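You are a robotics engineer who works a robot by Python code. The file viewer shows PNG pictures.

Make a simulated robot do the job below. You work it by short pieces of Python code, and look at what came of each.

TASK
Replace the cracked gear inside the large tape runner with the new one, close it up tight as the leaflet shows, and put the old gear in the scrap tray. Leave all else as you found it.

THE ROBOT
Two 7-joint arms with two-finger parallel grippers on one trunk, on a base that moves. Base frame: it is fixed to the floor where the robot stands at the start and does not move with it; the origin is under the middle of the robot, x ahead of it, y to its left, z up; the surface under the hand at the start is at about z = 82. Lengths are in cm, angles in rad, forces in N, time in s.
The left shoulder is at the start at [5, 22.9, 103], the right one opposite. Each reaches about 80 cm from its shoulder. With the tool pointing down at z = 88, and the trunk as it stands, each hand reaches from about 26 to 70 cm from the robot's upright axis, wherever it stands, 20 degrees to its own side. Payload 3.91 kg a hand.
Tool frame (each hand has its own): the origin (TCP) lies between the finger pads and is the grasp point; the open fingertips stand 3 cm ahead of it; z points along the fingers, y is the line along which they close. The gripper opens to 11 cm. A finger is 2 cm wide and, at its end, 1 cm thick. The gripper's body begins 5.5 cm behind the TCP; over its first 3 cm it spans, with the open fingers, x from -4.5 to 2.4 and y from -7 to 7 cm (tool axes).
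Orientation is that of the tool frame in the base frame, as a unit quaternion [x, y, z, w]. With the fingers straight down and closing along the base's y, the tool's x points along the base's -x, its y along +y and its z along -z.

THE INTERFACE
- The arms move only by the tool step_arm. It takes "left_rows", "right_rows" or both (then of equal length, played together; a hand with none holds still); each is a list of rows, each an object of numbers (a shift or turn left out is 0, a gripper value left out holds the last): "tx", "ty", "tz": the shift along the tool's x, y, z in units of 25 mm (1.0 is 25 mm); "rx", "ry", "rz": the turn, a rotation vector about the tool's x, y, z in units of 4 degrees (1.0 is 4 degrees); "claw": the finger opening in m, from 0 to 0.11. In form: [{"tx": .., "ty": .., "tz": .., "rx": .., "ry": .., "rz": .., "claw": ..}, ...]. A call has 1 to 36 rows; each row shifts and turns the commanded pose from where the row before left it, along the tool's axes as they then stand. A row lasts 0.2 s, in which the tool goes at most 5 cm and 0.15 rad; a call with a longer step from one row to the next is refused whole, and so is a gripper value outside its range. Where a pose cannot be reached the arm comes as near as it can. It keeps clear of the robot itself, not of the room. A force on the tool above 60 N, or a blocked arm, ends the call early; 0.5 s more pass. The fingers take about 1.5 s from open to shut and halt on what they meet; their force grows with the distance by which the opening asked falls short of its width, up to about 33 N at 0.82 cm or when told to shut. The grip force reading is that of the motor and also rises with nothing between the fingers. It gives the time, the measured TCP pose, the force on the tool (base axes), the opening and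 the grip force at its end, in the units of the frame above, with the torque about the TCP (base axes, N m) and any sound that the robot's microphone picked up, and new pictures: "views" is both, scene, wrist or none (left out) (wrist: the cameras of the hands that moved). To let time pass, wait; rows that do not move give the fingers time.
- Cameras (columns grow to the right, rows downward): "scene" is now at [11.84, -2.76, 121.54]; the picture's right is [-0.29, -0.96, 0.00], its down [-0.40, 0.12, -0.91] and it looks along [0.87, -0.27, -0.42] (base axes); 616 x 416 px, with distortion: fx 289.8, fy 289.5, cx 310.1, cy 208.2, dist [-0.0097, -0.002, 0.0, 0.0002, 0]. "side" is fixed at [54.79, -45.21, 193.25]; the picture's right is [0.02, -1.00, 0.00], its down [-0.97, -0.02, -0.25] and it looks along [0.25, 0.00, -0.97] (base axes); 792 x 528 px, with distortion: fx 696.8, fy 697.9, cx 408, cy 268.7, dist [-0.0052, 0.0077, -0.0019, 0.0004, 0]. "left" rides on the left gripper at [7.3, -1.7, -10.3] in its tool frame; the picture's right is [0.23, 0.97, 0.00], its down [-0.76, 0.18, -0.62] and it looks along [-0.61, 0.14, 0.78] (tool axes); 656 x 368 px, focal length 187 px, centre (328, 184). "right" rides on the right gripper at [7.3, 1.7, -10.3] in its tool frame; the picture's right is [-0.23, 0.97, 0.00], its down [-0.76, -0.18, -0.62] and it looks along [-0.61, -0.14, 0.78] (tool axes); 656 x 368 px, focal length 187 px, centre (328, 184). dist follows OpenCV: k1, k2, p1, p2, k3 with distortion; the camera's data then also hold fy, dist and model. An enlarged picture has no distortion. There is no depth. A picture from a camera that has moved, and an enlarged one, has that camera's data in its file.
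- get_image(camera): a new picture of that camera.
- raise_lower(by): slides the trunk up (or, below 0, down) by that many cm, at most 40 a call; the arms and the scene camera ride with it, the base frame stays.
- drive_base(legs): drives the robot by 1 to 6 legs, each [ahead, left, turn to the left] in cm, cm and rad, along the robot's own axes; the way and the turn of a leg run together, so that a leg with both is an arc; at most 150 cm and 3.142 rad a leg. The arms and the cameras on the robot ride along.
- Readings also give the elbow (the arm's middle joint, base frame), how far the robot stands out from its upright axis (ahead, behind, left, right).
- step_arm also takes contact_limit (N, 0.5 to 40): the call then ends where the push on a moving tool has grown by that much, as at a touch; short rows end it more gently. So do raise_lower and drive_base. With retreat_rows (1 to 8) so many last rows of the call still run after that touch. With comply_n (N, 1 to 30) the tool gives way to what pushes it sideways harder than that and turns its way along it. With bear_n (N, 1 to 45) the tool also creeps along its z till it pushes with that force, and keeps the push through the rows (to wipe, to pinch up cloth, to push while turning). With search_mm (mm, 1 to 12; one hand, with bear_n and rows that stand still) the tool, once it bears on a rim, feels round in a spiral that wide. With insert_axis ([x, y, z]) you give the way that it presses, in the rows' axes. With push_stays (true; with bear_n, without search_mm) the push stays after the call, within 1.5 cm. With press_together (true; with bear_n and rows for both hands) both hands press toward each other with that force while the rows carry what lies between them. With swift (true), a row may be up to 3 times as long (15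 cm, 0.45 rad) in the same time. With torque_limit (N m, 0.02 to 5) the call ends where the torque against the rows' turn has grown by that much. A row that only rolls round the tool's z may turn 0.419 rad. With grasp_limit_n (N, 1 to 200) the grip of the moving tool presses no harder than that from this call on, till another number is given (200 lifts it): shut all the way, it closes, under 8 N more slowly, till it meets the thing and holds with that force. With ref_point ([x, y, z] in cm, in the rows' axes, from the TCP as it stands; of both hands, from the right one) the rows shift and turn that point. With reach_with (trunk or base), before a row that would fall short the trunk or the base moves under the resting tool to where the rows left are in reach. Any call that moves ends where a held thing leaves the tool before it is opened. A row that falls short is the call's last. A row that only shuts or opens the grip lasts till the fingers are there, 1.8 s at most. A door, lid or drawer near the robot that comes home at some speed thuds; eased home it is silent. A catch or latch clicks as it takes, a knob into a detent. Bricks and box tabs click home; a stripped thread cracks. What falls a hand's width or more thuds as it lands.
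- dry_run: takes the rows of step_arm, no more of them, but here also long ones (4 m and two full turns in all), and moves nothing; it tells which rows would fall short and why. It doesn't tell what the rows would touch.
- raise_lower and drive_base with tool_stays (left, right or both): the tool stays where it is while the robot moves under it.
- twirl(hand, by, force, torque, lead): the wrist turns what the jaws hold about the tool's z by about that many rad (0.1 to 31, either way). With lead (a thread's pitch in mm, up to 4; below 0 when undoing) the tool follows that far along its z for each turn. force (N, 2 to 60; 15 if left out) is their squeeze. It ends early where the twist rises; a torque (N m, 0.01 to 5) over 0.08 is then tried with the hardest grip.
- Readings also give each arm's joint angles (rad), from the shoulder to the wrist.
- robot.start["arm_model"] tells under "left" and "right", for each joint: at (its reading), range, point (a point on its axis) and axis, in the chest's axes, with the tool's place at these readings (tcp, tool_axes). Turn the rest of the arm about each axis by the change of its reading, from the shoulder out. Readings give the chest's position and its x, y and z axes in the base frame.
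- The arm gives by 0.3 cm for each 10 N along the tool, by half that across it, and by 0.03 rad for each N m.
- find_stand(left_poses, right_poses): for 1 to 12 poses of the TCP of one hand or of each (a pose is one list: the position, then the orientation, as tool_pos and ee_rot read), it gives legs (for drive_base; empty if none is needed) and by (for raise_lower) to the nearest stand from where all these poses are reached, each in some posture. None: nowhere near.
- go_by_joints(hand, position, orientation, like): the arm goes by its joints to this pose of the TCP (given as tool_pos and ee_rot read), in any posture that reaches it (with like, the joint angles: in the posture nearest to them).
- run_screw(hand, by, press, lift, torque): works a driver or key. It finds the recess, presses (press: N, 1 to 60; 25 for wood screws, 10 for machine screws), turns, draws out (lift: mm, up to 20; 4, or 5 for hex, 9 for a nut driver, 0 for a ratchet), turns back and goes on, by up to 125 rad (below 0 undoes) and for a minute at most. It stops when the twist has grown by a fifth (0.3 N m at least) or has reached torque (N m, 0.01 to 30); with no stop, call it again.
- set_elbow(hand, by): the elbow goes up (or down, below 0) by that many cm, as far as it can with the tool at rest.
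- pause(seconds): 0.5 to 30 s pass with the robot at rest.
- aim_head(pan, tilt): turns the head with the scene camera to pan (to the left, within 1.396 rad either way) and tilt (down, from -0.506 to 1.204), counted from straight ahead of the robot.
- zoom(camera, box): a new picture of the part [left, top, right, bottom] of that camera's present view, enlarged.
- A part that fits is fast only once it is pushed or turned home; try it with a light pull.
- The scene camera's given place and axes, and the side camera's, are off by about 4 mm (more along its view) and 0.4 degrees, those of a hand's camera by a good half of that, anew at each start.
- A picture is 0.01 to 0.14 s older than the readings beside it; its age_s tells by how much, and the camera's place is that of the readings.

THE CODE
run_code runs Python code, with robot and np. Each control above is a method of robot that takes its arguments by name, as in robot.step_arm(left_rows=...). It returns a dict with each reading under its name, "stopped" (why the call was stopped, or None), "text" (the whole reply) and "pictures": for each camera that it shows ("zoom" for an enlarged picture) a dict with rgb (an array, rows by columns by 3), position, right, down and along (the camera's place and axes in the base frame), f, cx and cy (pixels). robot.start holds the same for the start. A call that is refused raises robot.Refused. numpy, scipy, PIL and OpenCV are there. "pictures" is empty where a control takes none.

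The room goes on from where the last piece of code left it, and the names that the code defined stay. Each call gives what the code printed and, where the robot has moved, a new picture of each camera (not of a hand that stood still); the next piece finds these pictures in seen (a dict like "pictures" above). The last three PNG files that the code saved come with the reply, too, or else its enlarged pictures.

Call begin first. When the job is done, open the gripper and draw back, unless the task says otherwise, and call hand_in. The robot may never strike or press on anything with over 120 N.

Request:
begin()

```text
The code runs in /workdir/runs/start0.
t: 0.0
left_tool_pos: [39.78, 12.52, 107.8]
left_ee_rot: [0.001, 1.0, -0.002, 0.0]
left_force: [-0.2, 0.2, -0.2]
left_torque: [-0.02, 0.0, -0.02]
left_width: 10.97
left_grasp_force: 0.0
left_joint angles: [1.934, 0.557, -1.257, 1.696, 1.977, -2.011, 1.281]
left_elbow: [30.18, 37.94, 113.39]
right_tool_pos: [48.04, -27.4, 100.03]
right_ee_rot: [0.0, 1.0, 0.001, 0.0]
right_force: [1.1, 0.2, 1.0]
right_torque: [-0.01, 0.0, 0.0]
right_width: 11.0
right_grasp_force: 0.0
right_joint angles: [1.679, 0.829, -1.211, 1.559, -1.496, 2.011, -2.382]
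right_elbow: [27.3, -44.44, 105.87]
trunk travel left (down, up): [-25.0, 25.3]
robot x, y, heading: [-0.1, -0.34, -0.001]
stands out: [53.0, 29.5, 44.4, 51.5]
chest position: [-0.06, 0.04, 102.95]
chest axes: [[1.0, 0.0, 0.0], [0.0, 1.0, 0.0], [0.0, 0.0, 1.0]]
head pan, tilt: [-0.3, 0.436]
at 0 s; pictures: scene, right, left, side
```

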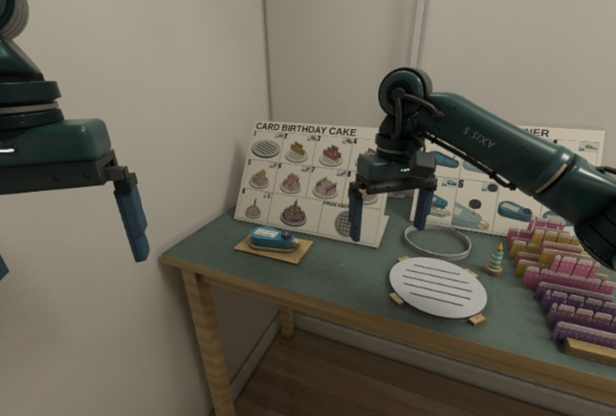

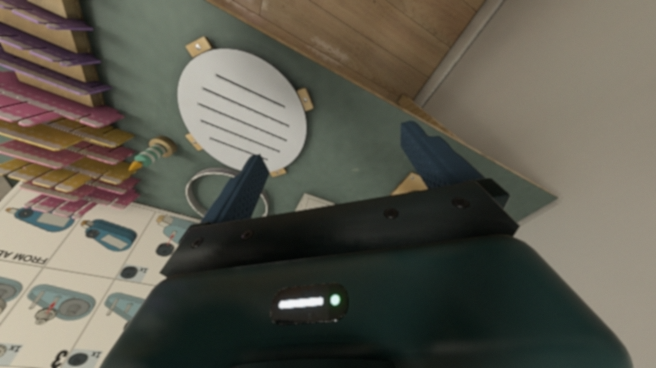

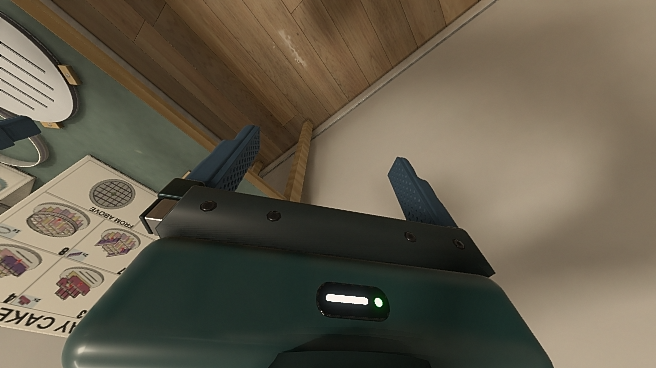

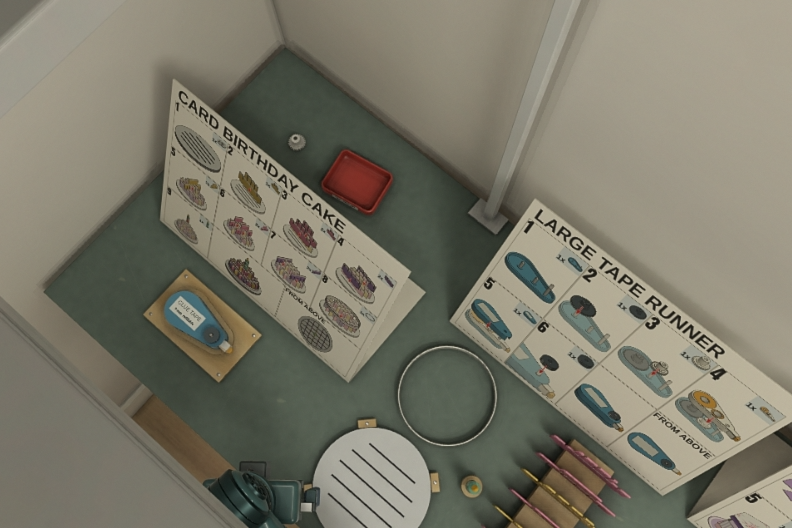

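```python
import numpy as np
from PIL import Image
def save(p,name):
    Image.fromarray(p['rgb']).save(name)
r=robot.zoom(camera='side',box=[440,190,792,500]); save(r['pictures']['zoom'],'z1.png'); print(r['pictures']['zoom']['rgb'].shape); print(r['text'])
r=robot.zoom(camera='side',box=[130,260,280,390]); save(r['pictures']['zoom'],'z2.png')
r=robot.zoom(camera='side',box=[270,110,410,220]); save(r['pictures']['zoom'],'z3.png')
print(robot.start.keys())
print(robot.start['arm_model'])
```

```text
(524, 792, 3)
1.69 times; it has an f, cx and cy of its own
dict_keys(['stopped', 'text', 't', 'left_tool_pos', 'left_ee_rot', 'left_force', 'left_torque', 'left_width', 'left_grasp_force', 'left_joint angles', 'left_elbow', 'right_tool_pos', 'right_ee_rot', 'right_force', 'right_torque', 'right_width', 'right_grasp_force', 'right_joint angles', 'right_elbow', 'trunk travel left (down, up)', 'robot x, y, heading', 'stands out', 'chest position', 'chest axes', 'head pan, tilt', 'pictures', 'arm_model'])
{'left': {'at': [1.93348, 0.55624, -1.25629, 1.69594, 1.97728, -2.0101, 1.28142], 'range': [[-1.15192, 2.96706], [-0.40143, 2.56563], [-2.56563, 2.56563], [0.03491, 2.51327], [-2.86234, 2.86234], [-2.00713, 2.00713], [-3.00197, 3.00197]], 'point': [[5.0, 16.46, 0.0], [5.0, 22.9, 0.0], [12.38, 27.81, 2.8], [30.33, 37.65, 10.28], [34.47, 30.17, 15.08], [39.73, 12.48, 23.77], [39.73, 12.48, 18.27]], 'axis': [[0.0, -1.0, 0.0], [-0.3548, 0.0, 0.9349], [-0.794, -0.528, -0.3013], [0.4901, -0.2627, -0.8312], [-0.2577, 0.8672, -0.426], [-0.9586, -0.2846, 0.0005], [0.0003, 0.001, 1.0]], 'slides': [False, False, False, False, False, False, False], 'tcp': [39.73, 12.46, 4.77], 'tool_axes': [[-1.0, 0.0007, 0.0003], [0.0007, 1.0, -0.001], [-0.0003, -0.001, -1.0]]}, 'right': {'at': [1.67901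, 0.82938, -1.21126, 1.55806, -1.4961, 2.00992, -2.38237], 'range': [[-1.15192, 2.96706], [-0.40143, 2.56563], [-2.56563, 2.56563], [0.03491, 2.51327], [-2.86234, 2.86234], [-2.00713, 2.00713], [-3.00197, 3.00197]], 'point': [[5.0, -16.46, 0.0], [5.0, -22.9, 0.0], [11.24, -29.76, 0.68], [27.11, -44.5, 3.11], [34.74, -40.01, 7.33], [48.14, -27.31, 16.0], [48.14, -27.31, 10.5]], 'axis': [[0.0, -1.0, 0.0], [0.108, 0.0, -0.9942], [0.6714, -0.7375, 0.0729], [-0.3591, -0.2377, 0.9025], [0.6568, 0.6227, 0.4253], [-0.688, 0.7257, 0.0], [0.0001, 0.0001, -1.0]], 'slides': [False, False, False, False, False, False, False], 'tcp': [48.14, -27.31, -3.0], 'tool_axes': [[-1.0, 0.0004, -0.0001], [0.0004, 1.0, 0.0001], [0.0001, 0.0001, -1.0]]}}
at 0 s; pictures: z1.png, z2.png, z3.png
```

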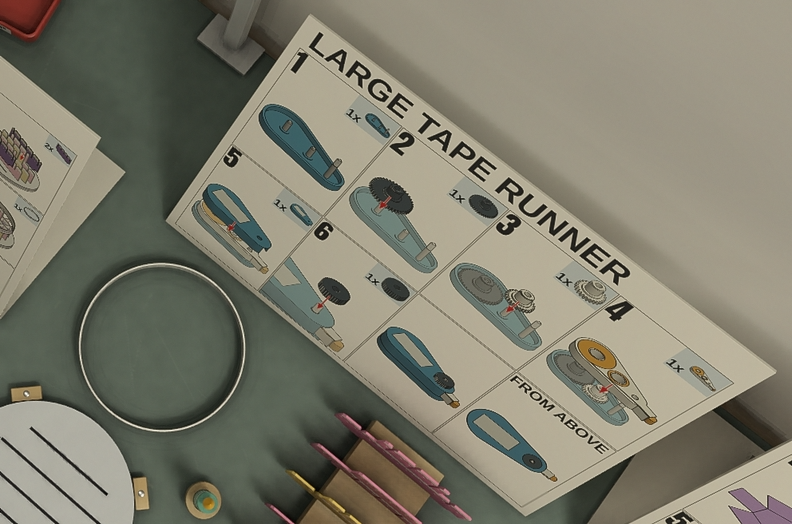

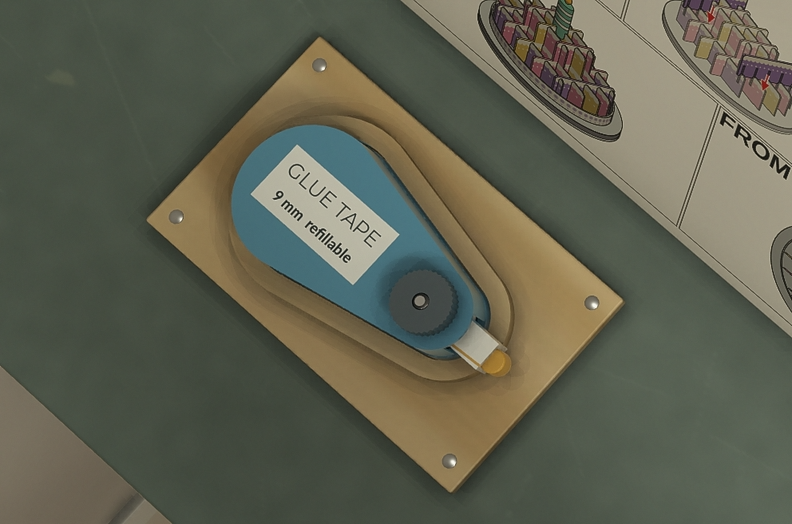

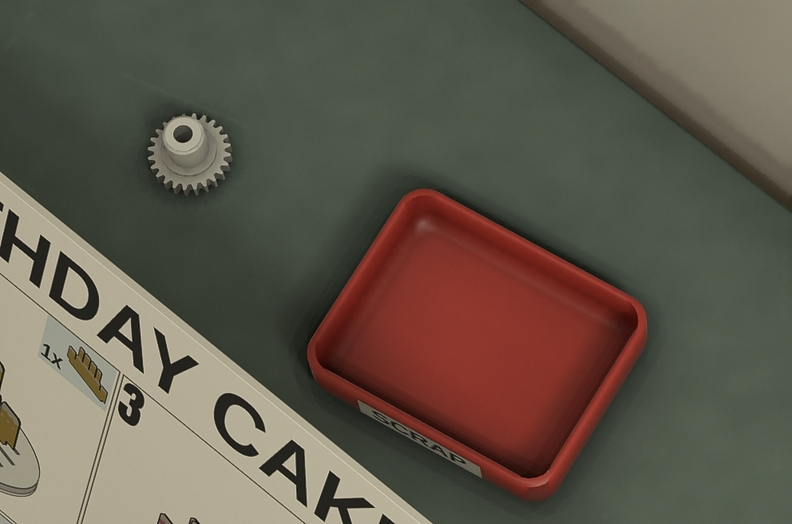

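```python
import cv2
def rot(p,name,ang,scale=1.3):
    im=Image.fromarray(p['rgb']); im=im.resize((int(im.width*scale),int(im.height*scale)),Image.LANCZOS).rotate(ang,resample=Image.BICUBIC,expand=True); im.save(name)
r=robot.zoom(camera='side',box=[450,280,610,410]); rot(r['pictures']['zoom'],'z1.png',35)
r=robot.zoom(camera='side',box=[490,230,650,360]); rot(r['pictures']['zoom'],'z2.png',35)
r=robot.zoom(camera='side',box=[600,330,780,490]); rot(r['pictures']['zoom'],'z3.png',35)
```

```text
at 0 s; pictures: z1.png, z2.png, z3.png
```

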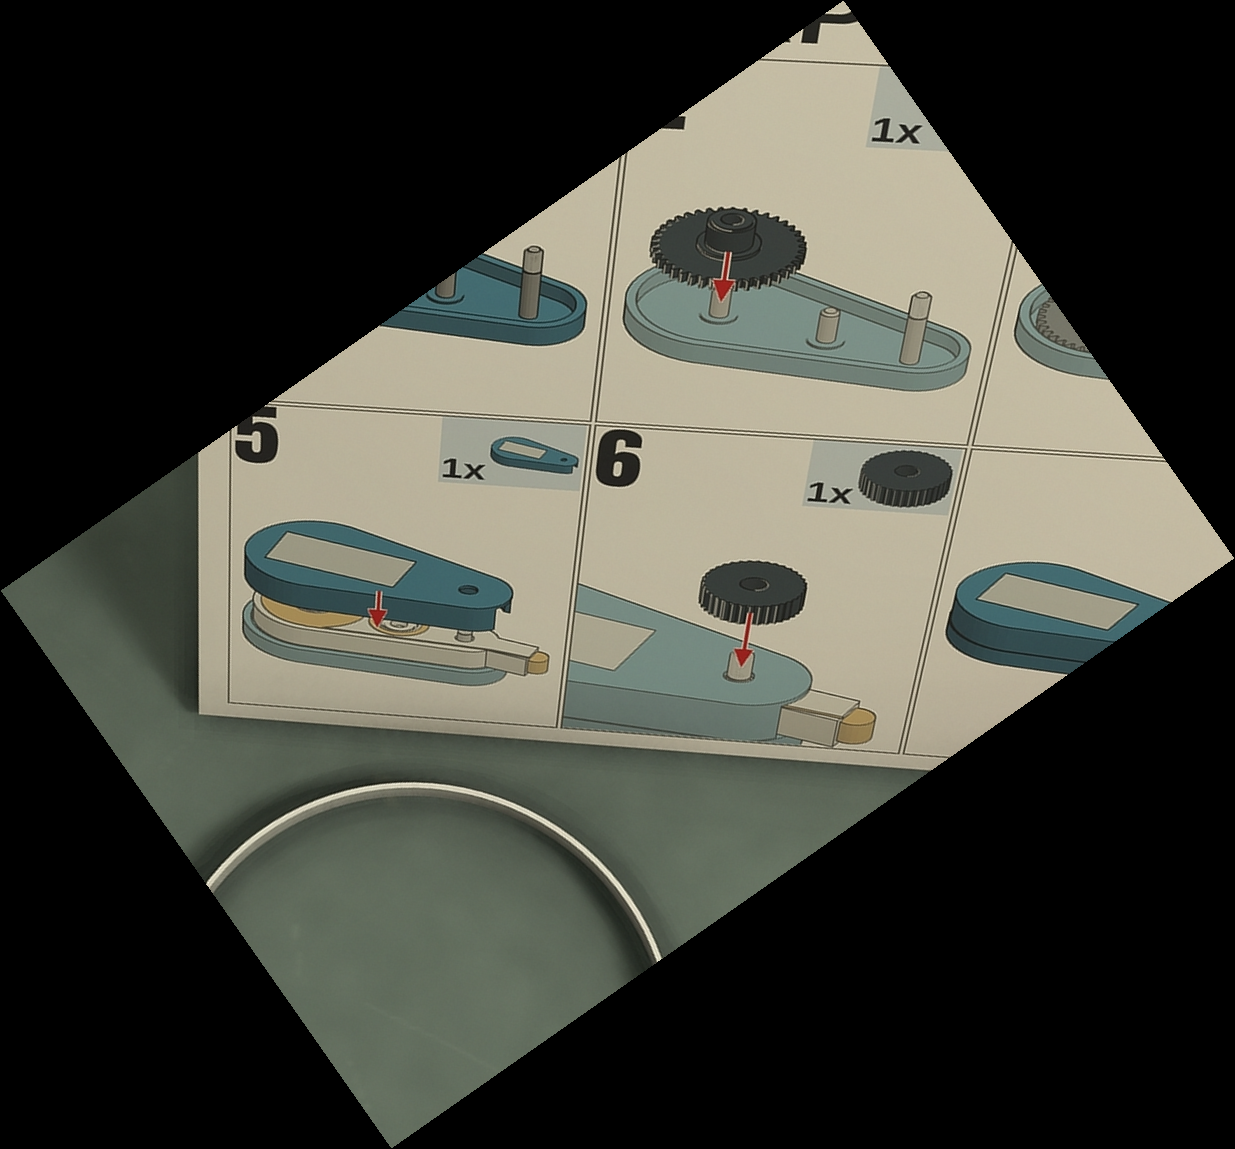

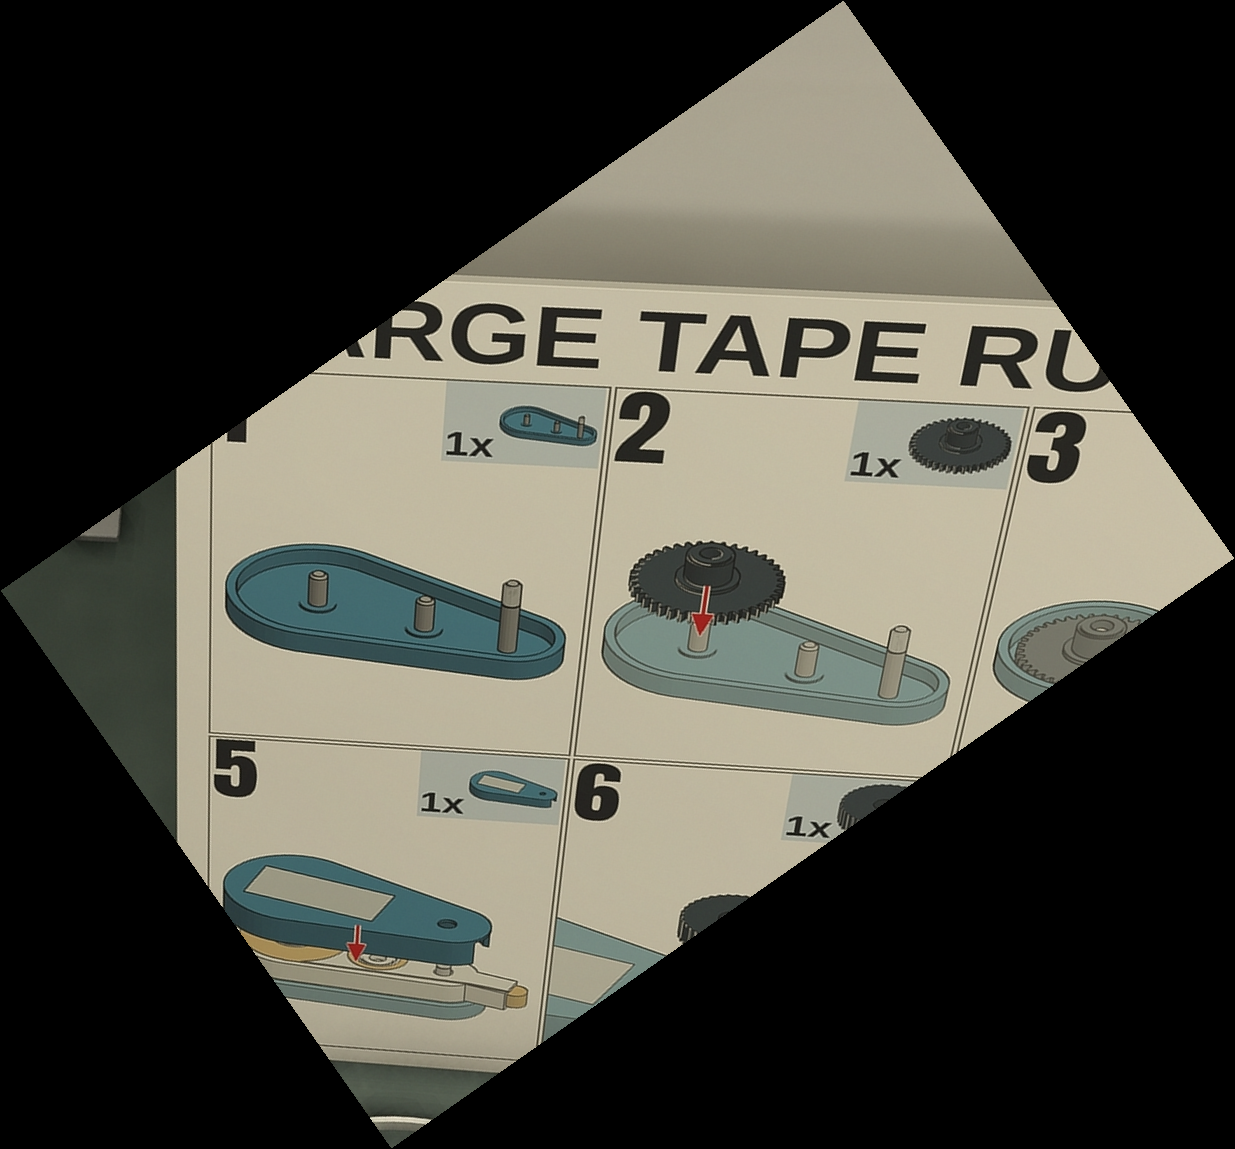

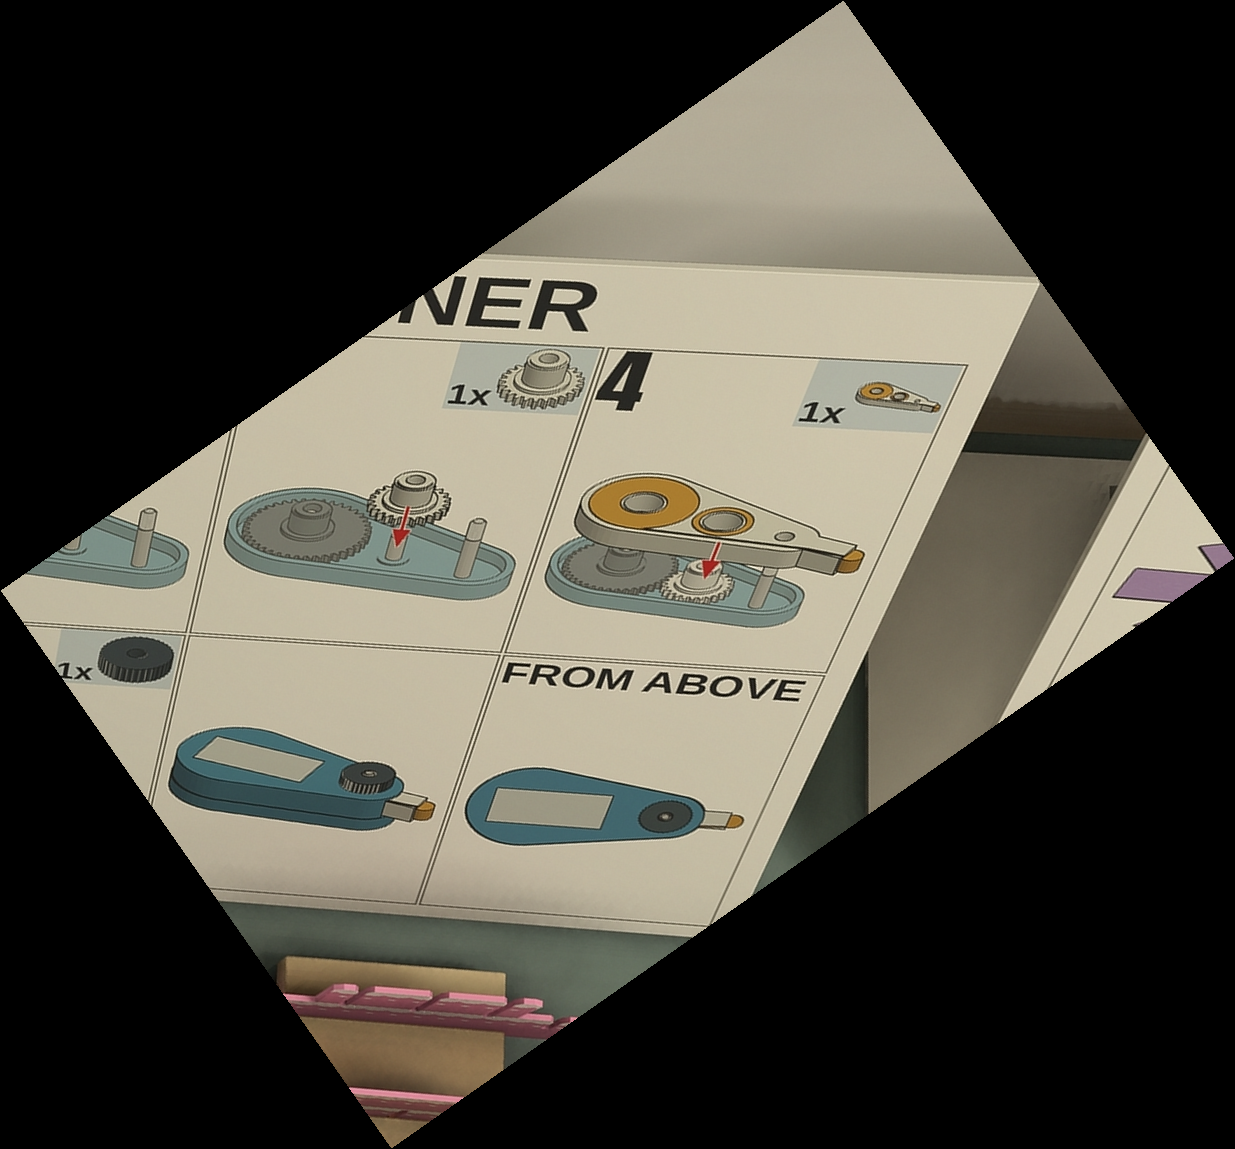

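```python
from scipy.spatial.transform import Rotation as Rot
np.set_printoptions(precision=3,suppress=True,linewidth=150)
def ray(p,u,v):
    f=p['f']; fy=p.get('fy',f)
    x=(u-p['cx'])/f; y=(v-p['cy'])/fy
    if p.get('dist') is not None:
        K=np.array([[f,0,p['cx']],[0,fy,p['cy']],[0,0,1.]])
        x,y=cv2.undistortPoints(np.array([[[u,v]]],float),K,np.array(p['dist'],float))[0,0]
    d=np.array(p['along'])+x*np.array(p['right'])+y*np.array(p['down'])
    return np.array(p['position'],float),d/np.linalg.norm(d)
def onz(p,u,v,z):
    o,d=ray(p,u,v); return o+d*(z-o[2])/d[2]
def proj(p,X):
    d=np.array(X,float)-np.array(p['position']); 
    M=np.array([p['right'],p['down'],p['along']]).T
    c=np.linalg.solve(M,d)
    x,y=c[0]/c[2],c[1]/c[2]
    if p.get('dist') is not None:
        k1,k2,p1,p2,k3=p['dist']; r2=x*x+y*y; k=1+k1*r2+k2*r2*r2+k3*r2**3
        x,y=x*k+2*p1*x*y+p2*(r2+2*x*x), y*k+p1*(r2+2*y*y)+2*p2*x*y
    return np.array([p['cx']+p['f']*x,p['cy']+p.get('fy',p['f'])*y])
def tri(*obs):
    A=np.zeros((3,3));b=np.zeros(3);R=[]
    for p,u,v in obs:
        o,d=ray(p,u,v);M=np.eye(3)-np.outer(d,d);A+=M;b+=M@o;R.append((M,o))
    X=np.linalg.solve(A,b); return X,[round(float(np.linalg.norm(M@(X-o))),3) for M,o in R]
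S=robot.start['pictures']['side']; C=robot.start['pictures']['scene']
print({k:v for k,v in S.items() if k!='rgb'})
for n,(u,v) in dict(tabFL=(44,291),tabBL=(285,46),front=(200,452),gear=(296,142),tray=(357,181),pl1=(187,269),pl2=(144,314),pl3=(219,382),pl4=(262,335),cakeL=(160,219),cakeR=(349,381),cakeRb=(425,292),runL=(450,321),runR=(662,494),pole=(488,213),ring=(447,395),disc=(372,490),back=(470,190)).items():
    print(n,onz(S,u,v,82))
print('cakeTL',tri((S,174,79),(C,253,121)))
print('cakeBL',tri((S,160,219),(C,234,219)))
print('cakeBR',tri((S,349,381),(C,379,247)))
print('tab corner',tri((S,44,291),(C,160,256)))
print('nut',tri((S,212,334),(C,286,234)))
r=robot.zoom(camera='scene',box=[220,205,325,275]); save(r['pictures']['zoom'],'z1.png'); zs0=r['pictures']['zoom']
```

```text
{'position': array([ 54.79, -45.21, 193.25]), 'right': array([ 0.017, -1.   ,  0.   ]), 'down': array([-0.969, -0.017, -0.245]), 'along': array([ 0.245,  0.004, -0.969]), 'f': 696.8, 'cx': 408.0, 'cy': 268.7, 'fy': 697.9, 'dist': array([-0.005,  0.008, -0.002,  0.   ,  0.   ]), 'model': 'radial', 'age_s': 0.058}
tabFL [78.11  14.761 82.   ]
tabBL [123.612 -21.974  82.   ]
front [ 53.173 -13.051  82.   ]
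gear [105.13  -24.996  82.   ]
tray [ 98.166 -35.777  82.   ]
pl1 [82.257 -8.302 82.   ]
pl2 [74.619 -2.028 82.   ]
pl3 [ 63.943 -15.107  82.   ]
pl4 [ 71.555 -21.412  82.   ]
cakeL [90.798 -2.953 82.   ]
cakeR [ 64.48  -35.692  82.   ]
cakeRb [ 79.093 -47.561  82.   ]
runL [ 74.373 -51.657  82.   ]
runR [ 48.212 -84.046  82.   ]
pole [ 92.832 -57.988  82.   ]
ring [ 62.566 -51.218  82.   ]
disc [ 48.051 -39.824  82.   ]
back [ 96.876 -54.981  82.   ]
cakeTL (array([101.943, -12.837, 108.619]), [0.056, 0.056])
cakeBL (array([90.408, -3.546, 82.981]), [0.212, 0.212])
cakeBR (array([ 64.158, -36.078,  83.307]), [0.341, 0.341])
tab corner (array([78.15 , 14.766, 81.7  ]), [0.138, 0.138])
nut (array([ 70.79 , -14.843,  86.838]), [0.115, 0.115])
at 0 s; pictures: z1.png
```

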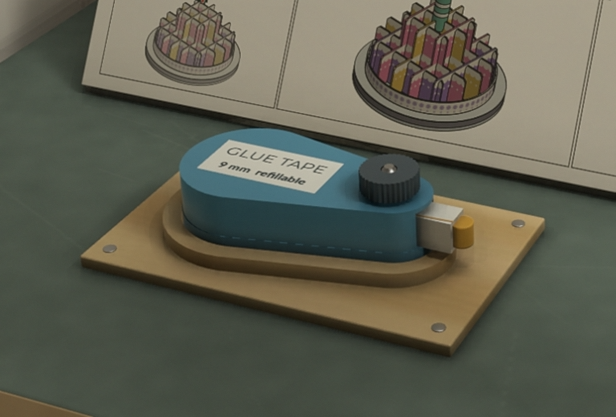

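```python
ims=[];looks=[]
for pan,tilt in [(0.6,0.3),(-0.3,-0.4),(-1.1,0.4),(-0.6,1.2),(0.6,1.2),(1.39,0.6)]:
    r=robot.aim_head(pan=pan,tilt=tilt); p=r['pictures']['scene']; looks.append(p); ims.append(p['rgb'])
Image.fromarray(np.vstack([np.hstack(ims[0:2]),np.hstack(ims[2:4]),np.hstack(ims[4:6])])).save('look.png')
r=robot.aim_head(pan=-0.5,tilt=0.6)
print(r['text'])
```

```text
t: 11.8
left_tool_pos: [39.78, 12.52, 107.8]
left_ee_rot: [0.001, 1.0, -0.002, 0.0]
left_force: [0.1, 0.1, -0.5]
left_torque: [0.02, 0.02, -0.03]
left_width: 10.97
left_grasp_force: 0.1
left_joint angles: [1.934, 0.557, -1.257, 1.696, 1.977, -2.011, 1.281]
left_elbow: [30.18, 37.94, 113.39]
right_tool_pos: [48.04, -27.4, 100.03]
right_ee_rot: [0.0, 1.0, 0.001, 0.0]
right_force: [0.0, -0.3, -0.4]
right_torque: [0.02, 0.01, -0.02]
right_width: 11.0
right_grasp_force: 0.1
right_joint angles: [1.679, 0.829, -1.211, 1.559, -1.496, 2.011, -2.382]
right_elbow: [27.3, -44.44, 105.87]
trunk travel left (down, up): [-25.0, 25.3]
robot x, y, heading: [-0.1, -0.34, -0.001]
stands out: [53.0, 29.5, 44.4, 51.5]
chest position: [-0.06, 0.04, 102.95]
chest axes: [[1.0, 0.0, 0.0], [0.0, 1.0, 0.0], [0.0, 0.0, 1.0]]
head pan, tilt: [-0.497, 0.599]
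at 12 s; pictures: scene, side, look.png
```

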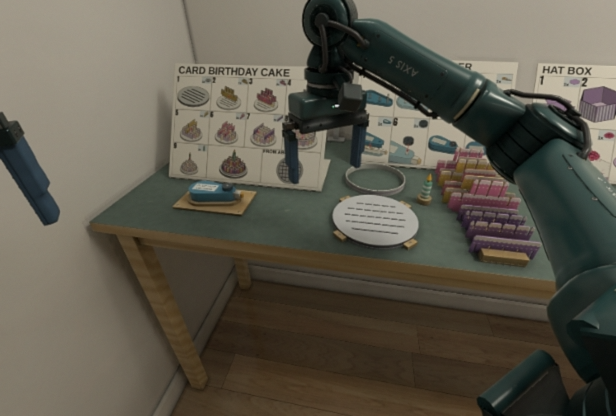

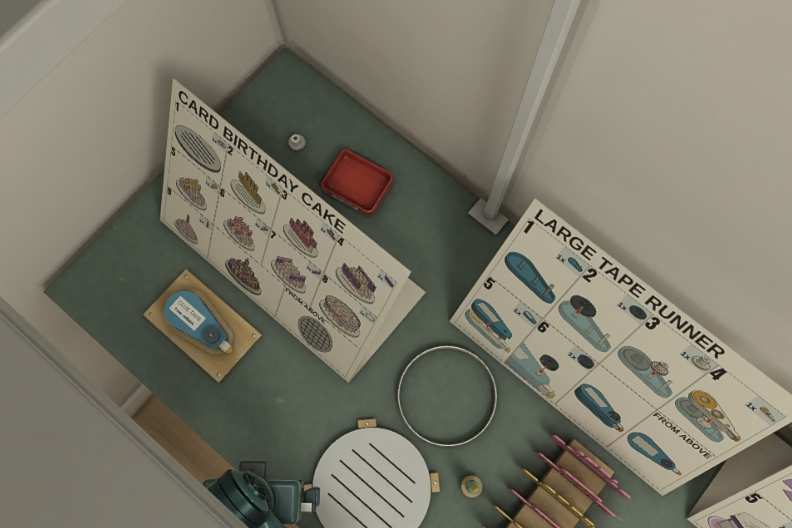

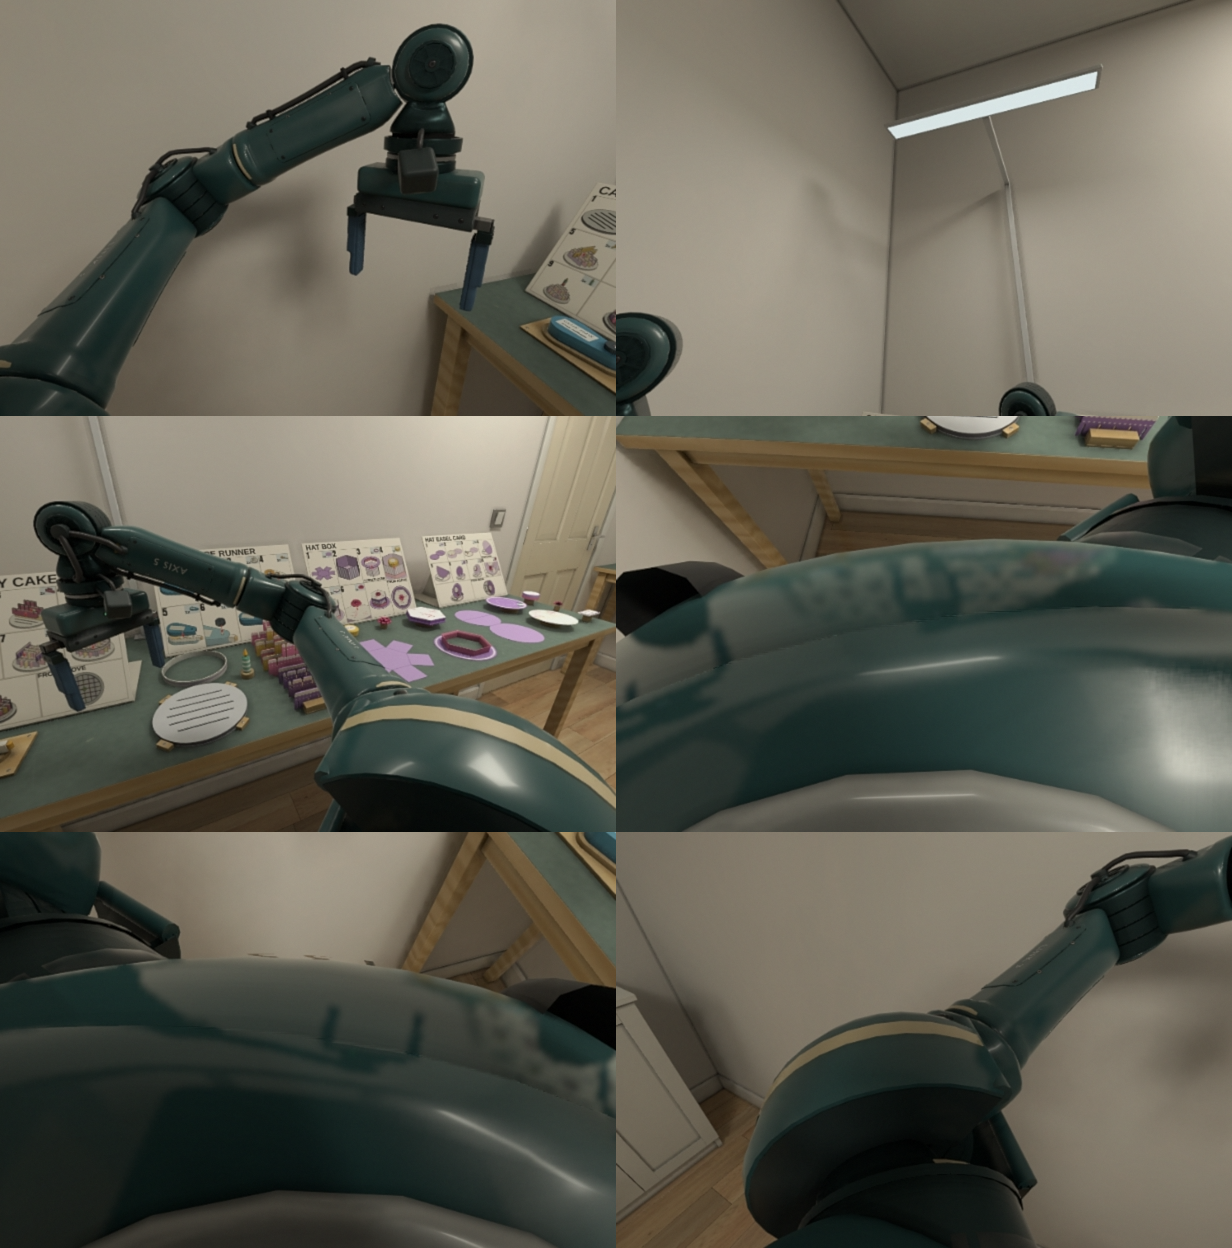

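```python
C2=seen['scene']
print(C2['position'],C2['along'])
a=onz(S,44,291,81.8); b=onz(S,285,46,81.8); c=onz(S,200,445,81.8)
print(a,b,np.degrees(np.arctan2(*(b-a)[[1,0]])))
for uv in [(89,225),(300,254),(550,281)]: print(onz(C2,*uv,81.8))
p=looks[2]
for uv in [(2,845-416-20),(300,715-416),(614,625-416)]: print(onz(p,*uv,81.8))
TH=np.radians(-39.0)
U=np.array([np.cos(TH),np.sin(TH),0]);V=np.array([-np.sin(TH),np.cos(TH),0]);O=np.array([78.15,14.77,0])
def T(X): X=np.array(X,float)-O; return np.array([X@U,X@V,X[2]])
def B(u,v,z): return O+u*U+v*V+np.array([0,0,z])
print('robot',T([0,0,0]))
for uv in [(89,225),(300,254),(550,281)]: print('front',T(onz(C2,*uv,81.8)))
for uv in [(176,414),(232,295),(300,288),(500,315),(198,390),(244,289)]: print('floor',uv,T(onz(C2,*uv,0)))
p=looks[5]
for uv in [(108,1098-832),(130,1115-832),(104,1145-832),(5,1230-832)]: print('floor',uv,T(onz(p,*uv,0)))
# lamp
p=looks[1]
for uv in [(887-616,128),(1103-616,66),(894-616,139),(1100-616,87),(990-616,118),(1008-616,185)]:
    print('lamp',uv,[T(onz(p,*uv,z)) for z in (165,175,185)])
for uv in [(0,298),(247,527)]:
    print('lampS',uv,[T(onz(S,*uv,z)) for z in (165,175,185)])
print('cakeTR',T(tri((S,411,271),(C2,352,66))[0]), tri((S,411,271),(C2,352,66))[1])
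print('cakeTL',T(tri((S,174,79),(C2,175,64))[0]), tri((S,174,79),(C2,175,64))[1])
for n,(u,v) in dict(tabBL=(285,46),gear=(296,142),tray=(357,181),pl1=(187,269),pl2=(144,314),pl3=(219,382),pl4=(262,335),cakeL=(160,219),cakeR=(349,381),cakeRb=(425,292),runL=(450,321),runR=(662,494),pole=(488,213),ring=(447,395),disc=(372,490),back=(470,190)).items():
    print(n,T(onz(S,u,v,82)))
```

```text
[ 10.79  -4.27 120.05] [ 0.726 -0.394 -0.564]
[78.152 14.869 81.8  ] [123.736 -21.932  81.8  ] -38.91421682573236
[77.207 14.326 81.8  ]
[ 47.359 -21.908  81.8  ]
[ 20.813 -56.65   81.8  ]
[ 55.754 -11.47   81.8  ]
[ 30.517 -49.544  81.8  ]
[ -46.946 -141.885   81.8  ]
robot [-51.439 -60.66    0.   ]
front [-0.453 -0.939 81.8  ]
front [ -0.847 -47.881  81.8  ]
front [  0.386 -91.587  81.8  ]
floor (176, 414) [-6.2   -1.523  0.   ]
floor (232, 295) [47.734 -0.191  0.   ]
floor (300, 288) [ 58.566 -33.397   0.   ]
floor (500, 315) [  59.856 -130.998    0.   ]
floor (198, 390) [ 2.789 -5.375  0.   ]
floor (244, 289) [52.54  -4.803  0.   ]
floor (108, 266) [-210.978   -3.543    0.   ]
floor (130, 283) [-188.276   -5.296    0.   ]
floor (104, 313) [-182.002  -23.201    0.   ]
floor (5, 398) [-178.006  -64.222    0.   ]
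lamp (271, 128) [array([ -2.853, -32.089, 165.   ]), array([  8.087, -25.439, 175.   ]), array([ 19.026, -18.789, 185.   ])]
lamp (487, 66) [array([ -3.625, -68.778, 165.   ]), array([  7.101, -72.313, 175.   ]), array([ 17.827, -75.849, 185.   ])]
lamp (278, 139) [array([  0.764, -31.711, 165.   ]), array([ 12.708, -24.956, 175.   ]), array([ 24.651, -18.201, 185.   ])]
lamp (484, 87) [array([  0.78 , -68.921, 165.   ]), array([ 12.728, -72.497, 175.   ]), array([ 24.676, -76.072, 185.   ])]
lamp (374, 118) [array([  1.677, -51.081, 165.   ]), array([ 13.874, -49.703, 175.   ]), array([ 26.072, -48.326, 185.   ])]
lamp (392, 185) [array([ 30.271, -50.66 , 165.   ]), array([ 50.407, -49.165, 175.   ]), array([ 70.543, -47.67 , 185.   ])]
lampS (0, 298) [array([ 13.232, -44.577, 165.   ]), array([ 15.484, -50.501, 175.   ]), array([ 17.735, -56.426, 185.   ])]
lampS (247, 527) [array([ 13.291, -58.545, 165.   ]), array([ 15.522, -59.526, 175.   ]), array([ 17.752, -60.506, 185.   ])]
cakeTR [ 35.839 -50.668 109.622] [2.469, 2.469]
cakeTL [ 35.914  -6.655 108.643] [0.093, 0.093]
tabBL [58.454  0.055 82.   ]
gear [ 45.993 -13.925  82.   ]
tray [ 47.365 -26.686  82.   ]
pl1 [ 17.711 -15.346  82.   ]
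pl2 [  7.828 -15.277  82.   ]
pl3 [  7.761 -32.159  82.   ]
pl4 [ 17.645 -32.269  82.   ]
cakeL [20.982 -5.814 82.   ]
cakeR [ 21.133 -47.82   82.   ]
cakeRb [ 39.959 -47.847  82.   ]
runL [ 38.869 -54.     82.   ]
runR [ 38.921 -95.635  82.   ]
pole [ 57.198 -47.304  82.   ]
ring [ 29.416 -61.09   82.   ]
disc [ 10.966 -61.369  82.   ]
back [ 58.449 -42.422  82.   ]
at 12 s; pictures: none, as the robot has not moved
```

```python
from scipy.optimize import least_squares
AM=robot.start['arm_model']
last=dict(robot.start)
def upd(r):
    global last
    if 'left_tool_pos' in r: last=r
    return r
def rd(): return upd(robot.pause(seconds=0.5))
def pose(h,r=None):
    r=r or last
    return np.array(r[h+'_tool_pos'],float),Rot.from_quat(r[h+'_ee_rot'])
def Rdown(yaw):
    # tool z down; tool x (camera side) points to bench azimuth yaw (deg; 0 = +u, 90 = +v)
    a=TH+np.radians(yaw); x=np.array([np.cos(a),np.sin(a),0]); z=np.array([0,0,-1.]); y=np.cross(z,x)
    return Rot.from_matrix(np.array([x,y,z]).T)
def yawof(R):
    x=R.as_matrix()[:,0]; return (np.degrees(np.arctan2(x[1],x[0])-TH)+180)%360-180
def mkrows(p0,R0,p1,R1,step=2.0,astep=0.1,n=None,claw=None):
    rv=(R0.inv()*R1).as_rotvec(); d=p1-p0
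    if n is None: n=max(1,int(np.ceil(np.linalg.norm(d)/step)),int(np.ceil(np.linalg.norm(rv)/astep)))
    rows=[];R=R0
    for i in range(n):
        t=R.inv().apply(d/n)/2.5; w=np.degrees(rv/n)/4
        row=dict(tx=float(t[0]),ty=float(t[1]),tz=float(t[2]),rx=float(w[0]),ry=float(w[1]),rz=float(w[2]))
        if claw is not None: row['claw']=claw
        rows.append(row); R=R*Rot.from_rotvec(rv/n)
    return rows
def show(h,r=None):
    r=r or last; p,R=pose(h,r); z=R.as_matrix()[:,2]; f=np.array(r[h+'_force']); tq=np.array(r[h+'_torque'])
    print(h,'uvz',T(p),'yaw %.2f'%yawof(R),'zdir',np.array([z@U,z@V,z[2]]),'F',np.round([f@U,f@V,f[2]],1),'Tq',np.round([tq@U,tq@V,tq[2]],2),'w',r[h+'_width'],'g',r[h+'_grasp_force'],'| stop:',r['stopped'], [l for l in r['text'].split('\n') if 'sound' in l.lower() or 'heard' in l.lower()])
def go(h,p=None,R=None,step=2.0,astep=0.1,n=None,claw=None,quiet=False,**kw):
    p0,R0=pose(h); p=p0 if p is None else np.array(p,float); R=R0 if R is None else R
    rows=mkrows(p0,R0,p,R,step,astep,n,claw)
    for i in range(0,len(rows),36):
        r=upd(robot.step_arm(**{h+'_rows':rows[i:i+36]},**kw))
        if r['stopped']: break
    if not quiet or r['stopped']: show(h)
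    return r
def dry(h,p=None,R=None,step=3,astep=0.14):
    p0,R0=pose(h); p=p0 if p is None else np.array(p,float); R=R0 if R is None else R
    rows=mkrows(p0,R0,p,R,step,astep)
    if len(rows)>36: rows=mkrows(p0,R0,p,R,n=36)
    return robot.dry_run(**{h+'_rows':rows})['text']
def fk(h,q,chest=None,axes=None):
    m=AM[h]; R=np.eye(3);t=np.zeros(3);pts=[]
    for i in range(7):
        a=np.array(m['axis'][i]);a=a/np.linalg.norm(a);c=np.array(m['point'][i])
        pts.append(R@c+t)
        Ri=Rot.from_rotvec(a*(q[i]-m['at'][i])).as_matrix()
        t=R@(c-Ri@c)+t; R=R@Ri
    p=R@np.array(m['tcp'])+t; Rt=R@np.array(m['tool_axes']).T
    pts=np.array(pts+[p])
    if chest is not None:
        A=np.array(axes).T; pts=pts@A.T+np.array(chest); Rt=A@Rt
    return pts,Rt
rd()
print(fk('left',last['left_joint angles'],last['chest position'],last['chest axes']))
r=upd(robot.raise_lower(by=20)); print(r['text'])
print(dry('left',R=Rot.from_rotvec([0,0,2.8])*pose('left')[1]))
print(dry('left',R=Rot.from_rotvec([0,0,-2.8])*pose('left')[1]))
```

```text
(array([[  4.94 ,  16.5  , 102.95 ],
       [  4.94 ,  22.94 , 102.95 ],
       [ 12.315,  27.856, 105.753],
       [ 30.255,  37.71 , 113.238],
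       [ 34.401,  30.232, 118.036],
       [ 39.675,  12.544, 126.721],
       [ 39.676,  12.551, 121.221],
       [ 39.678,  12.548, 107.721]]), array([[-1.,  0., -0.],
       [ 0.,  1.,  0.],
       [ 0.,  0., -1.]]))
t: 15.5
left_tool_pos: [39.78, 12.48, 127.6]
left_ee_rot: [0.001, 1.0, -0.001, 0.0]
left_force: [-0.2, -0.1, -1.6]
left_torque: [-0.02, 0.04, 0.0]
left_width: 10.97
left_grasp_force: 0.1
left_joint angles: [1.936, 0.557, -1.26, 1.695, 1.979, -2.009, 1.281]
left_elbow: [30.61, 37.64, 133.38]
right_tool_pos: [48.15, -27.27, 119.94]
right_ee_rot: [0.0, 1.0, 0.001, 0.0]
right_force: [0.0, -0.3, -0.4]
right_torque: [-0.01, -0.01, -0.05]
right_width: 11.0
right_grasp_force: 0.1
right_joint angles: [1.679, 0.829, -1.211, 1.559, -1.496, 2.011, -2.382]
right_elbow: [27.24, -44.45, 126.13]
trunk travel left (down, up): [-45.0, 5.3]
robot x, y, heading: [-0.1, -0.34, -0.001]
stands out: [53.0, 29.5, 44.4, 51.5]
chest position: [0.02, -0.05, 122.89]
chest axes: [[1.0, 0.0, -0.0001], [0.0, 1.0, 0.0], [0.0001, 0.0, 1.0]]
head pan, tilt: [-0.497, 0.599]
left hand would fall short: row 18, 19, 20 (row 18: joint 3, 7 at its end (1 is at the shoulder); short by 0.1 cm and 0.122 rad; another posture of the arm reaches the last pose; with reach_with the robot looks for a place from which the rows are in reach)
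every row is in reach
at 15 s; pictures: scene, right, left, side
```

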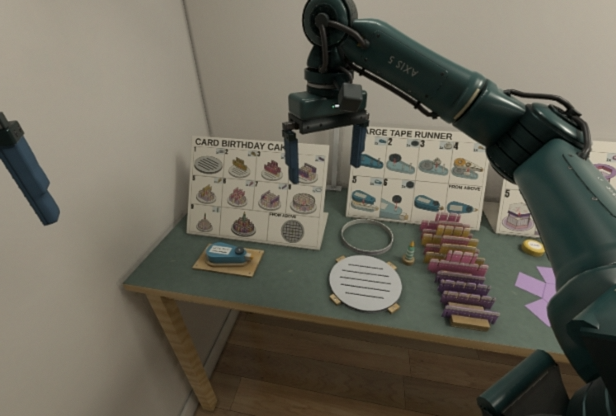

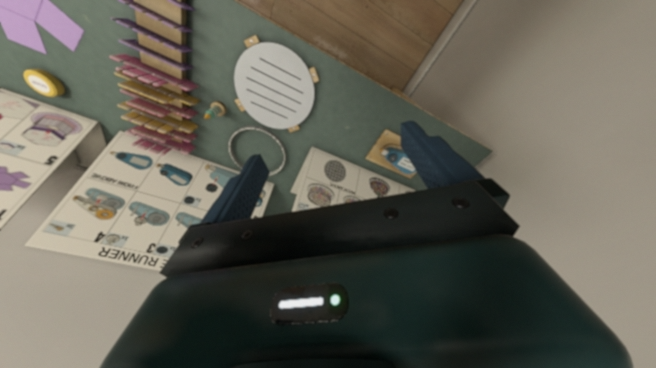

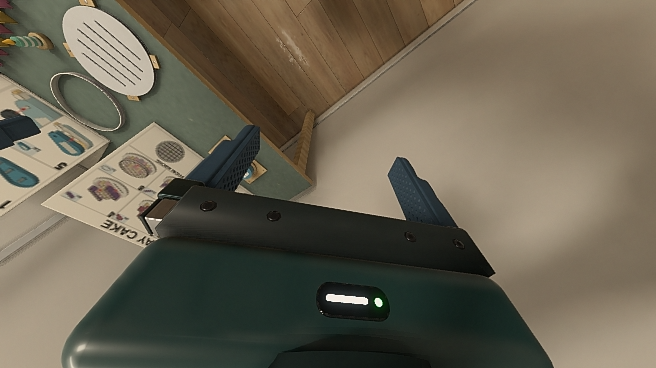

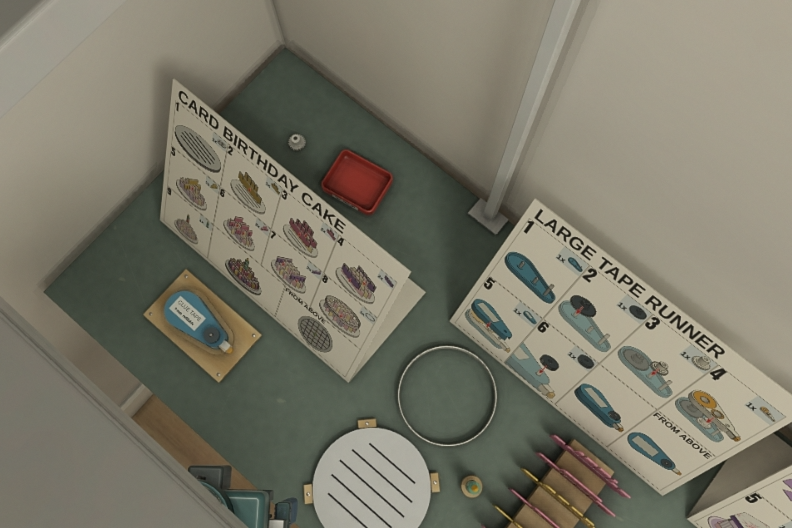

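```python
r=upd(robot.drive_base(legs=[[0,0,float(TH)]])); print(r['text'])
print(dry('left',R=Rot.from_rotvec([0,0,-2.8])*pose('left')[1]))
go('left',R=Rot.from_rotvec([0,0,-2.8])*pose('left')[1],astep=0.13)
print(T(last['left_elbow']),last['left_joint angles'])
```

```text
t: 17.8
left_tool_pos: [38.68, -15.5, 127.72]
left_ee_rot: [0.336, 0.942, -0.001, 0.001]
left_force: [-0.5, -0.3, 0.1]
left_torque: [-0.01, 0.0, -0.01]
left_width: 10.97
left_grasp_force: 0.1
left_joint angles: [1.937, 0.555, -1.258, 1.695, 1.979, -2.009, 1.281]
left_elbow: [47.63, 9.99, 133.13]
right_tool_pos: [20.06, -51.59, 119.95]
right_ee_rot: [0.335, 0.942, 0.0, 0.0]
right_force: [-0.1, 0.6, 0.0]
right_torque: [0.01, 0.02, 0.06]
right_width: 11.0
right_grasp_force: 0.1
right_joint angles: [1.681, 0.829, -1.211, 1.557, -1.496, 2.011, -2.382]
right_elbow: [-7.01, -51.23, 126.12]
trunk travel left (down, up): [-44.9, 5.4]
robot x, y, heading: [-0.04, -0.12, -0.686]
stands out: [53.0, 29.5, 44.4, 51.5]
chest position: [0.03, -0.04, 122.89]
chest axes: [[0.7748, -0.6323, 0.0], [0.6323, 0.7748, -0.0002], [0.0002, 0.0002, 1.0]]
head pan, tilt: [-0.497, 0.599]
every row is in reach
left uvz [-11.767 -48.363 127.79 ] yaw 19.08 zdir [-0.004  0.003 -1.   ] F [-0.6  0.7  0.6] Tq [-0.   -0.01  0.  ] w 10.97 g 0.0 | stop: None []
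[-23.709 -22.699 137.74 ] [2.152, 0.583, -1.543, 1.688, 2.11, -1.848, -1.616]
at 23 s; pictures: scene, right, left, side
```

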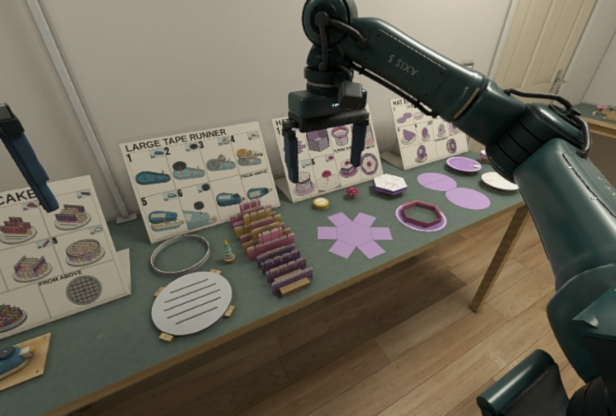

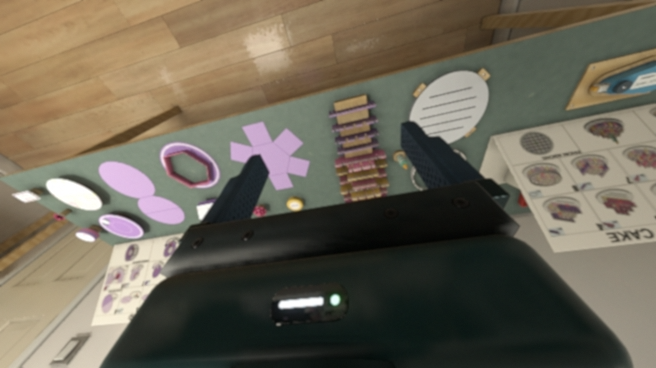

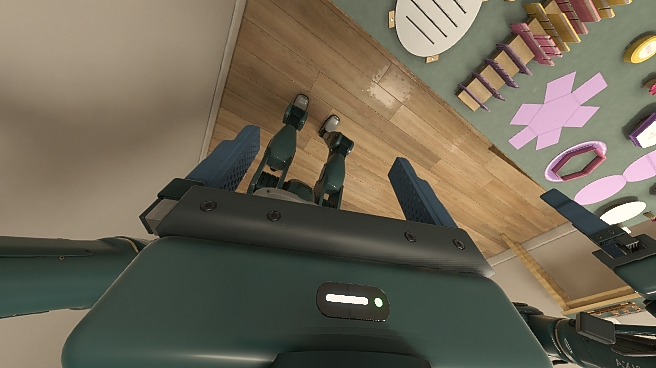

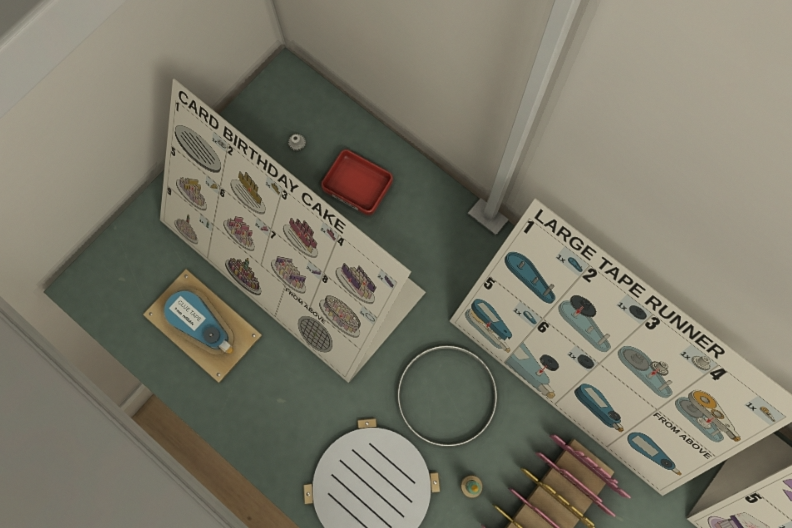

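```python
p,R=pose('left')
R1=R*Rot.from_rotvec([0,-0.7,0])
print(R1.as_matrix()[:,2]@U)
p1=B(-12,-45,118)
print(dry('left',p1,R1))
go('left',p1,R1)
pL=robot.get_image(camera='left')['pictures']['left']
r=robot.zoom(camera='left',box=[150,0,500,220]); save(r['pictures']['zoom'],'z1.png'); zb=r['pictures']['zoom']
print(T(pL['position']))
```

```text
-0.6116565032200805
every row is in reach
left uvz [-11.974 -44.992 117.94 ] yaw 19.77 zdir [-0.618 -0.213 -0.757] F [-0.5 -0.2  0.5] Tq [-0.01  0.   -0.02] w 10.97 g 0.1 | stop: None []
[ -1.053 -39.172 120.93 ]
at 24 s; pictures: scene, left, side, z1.png
```

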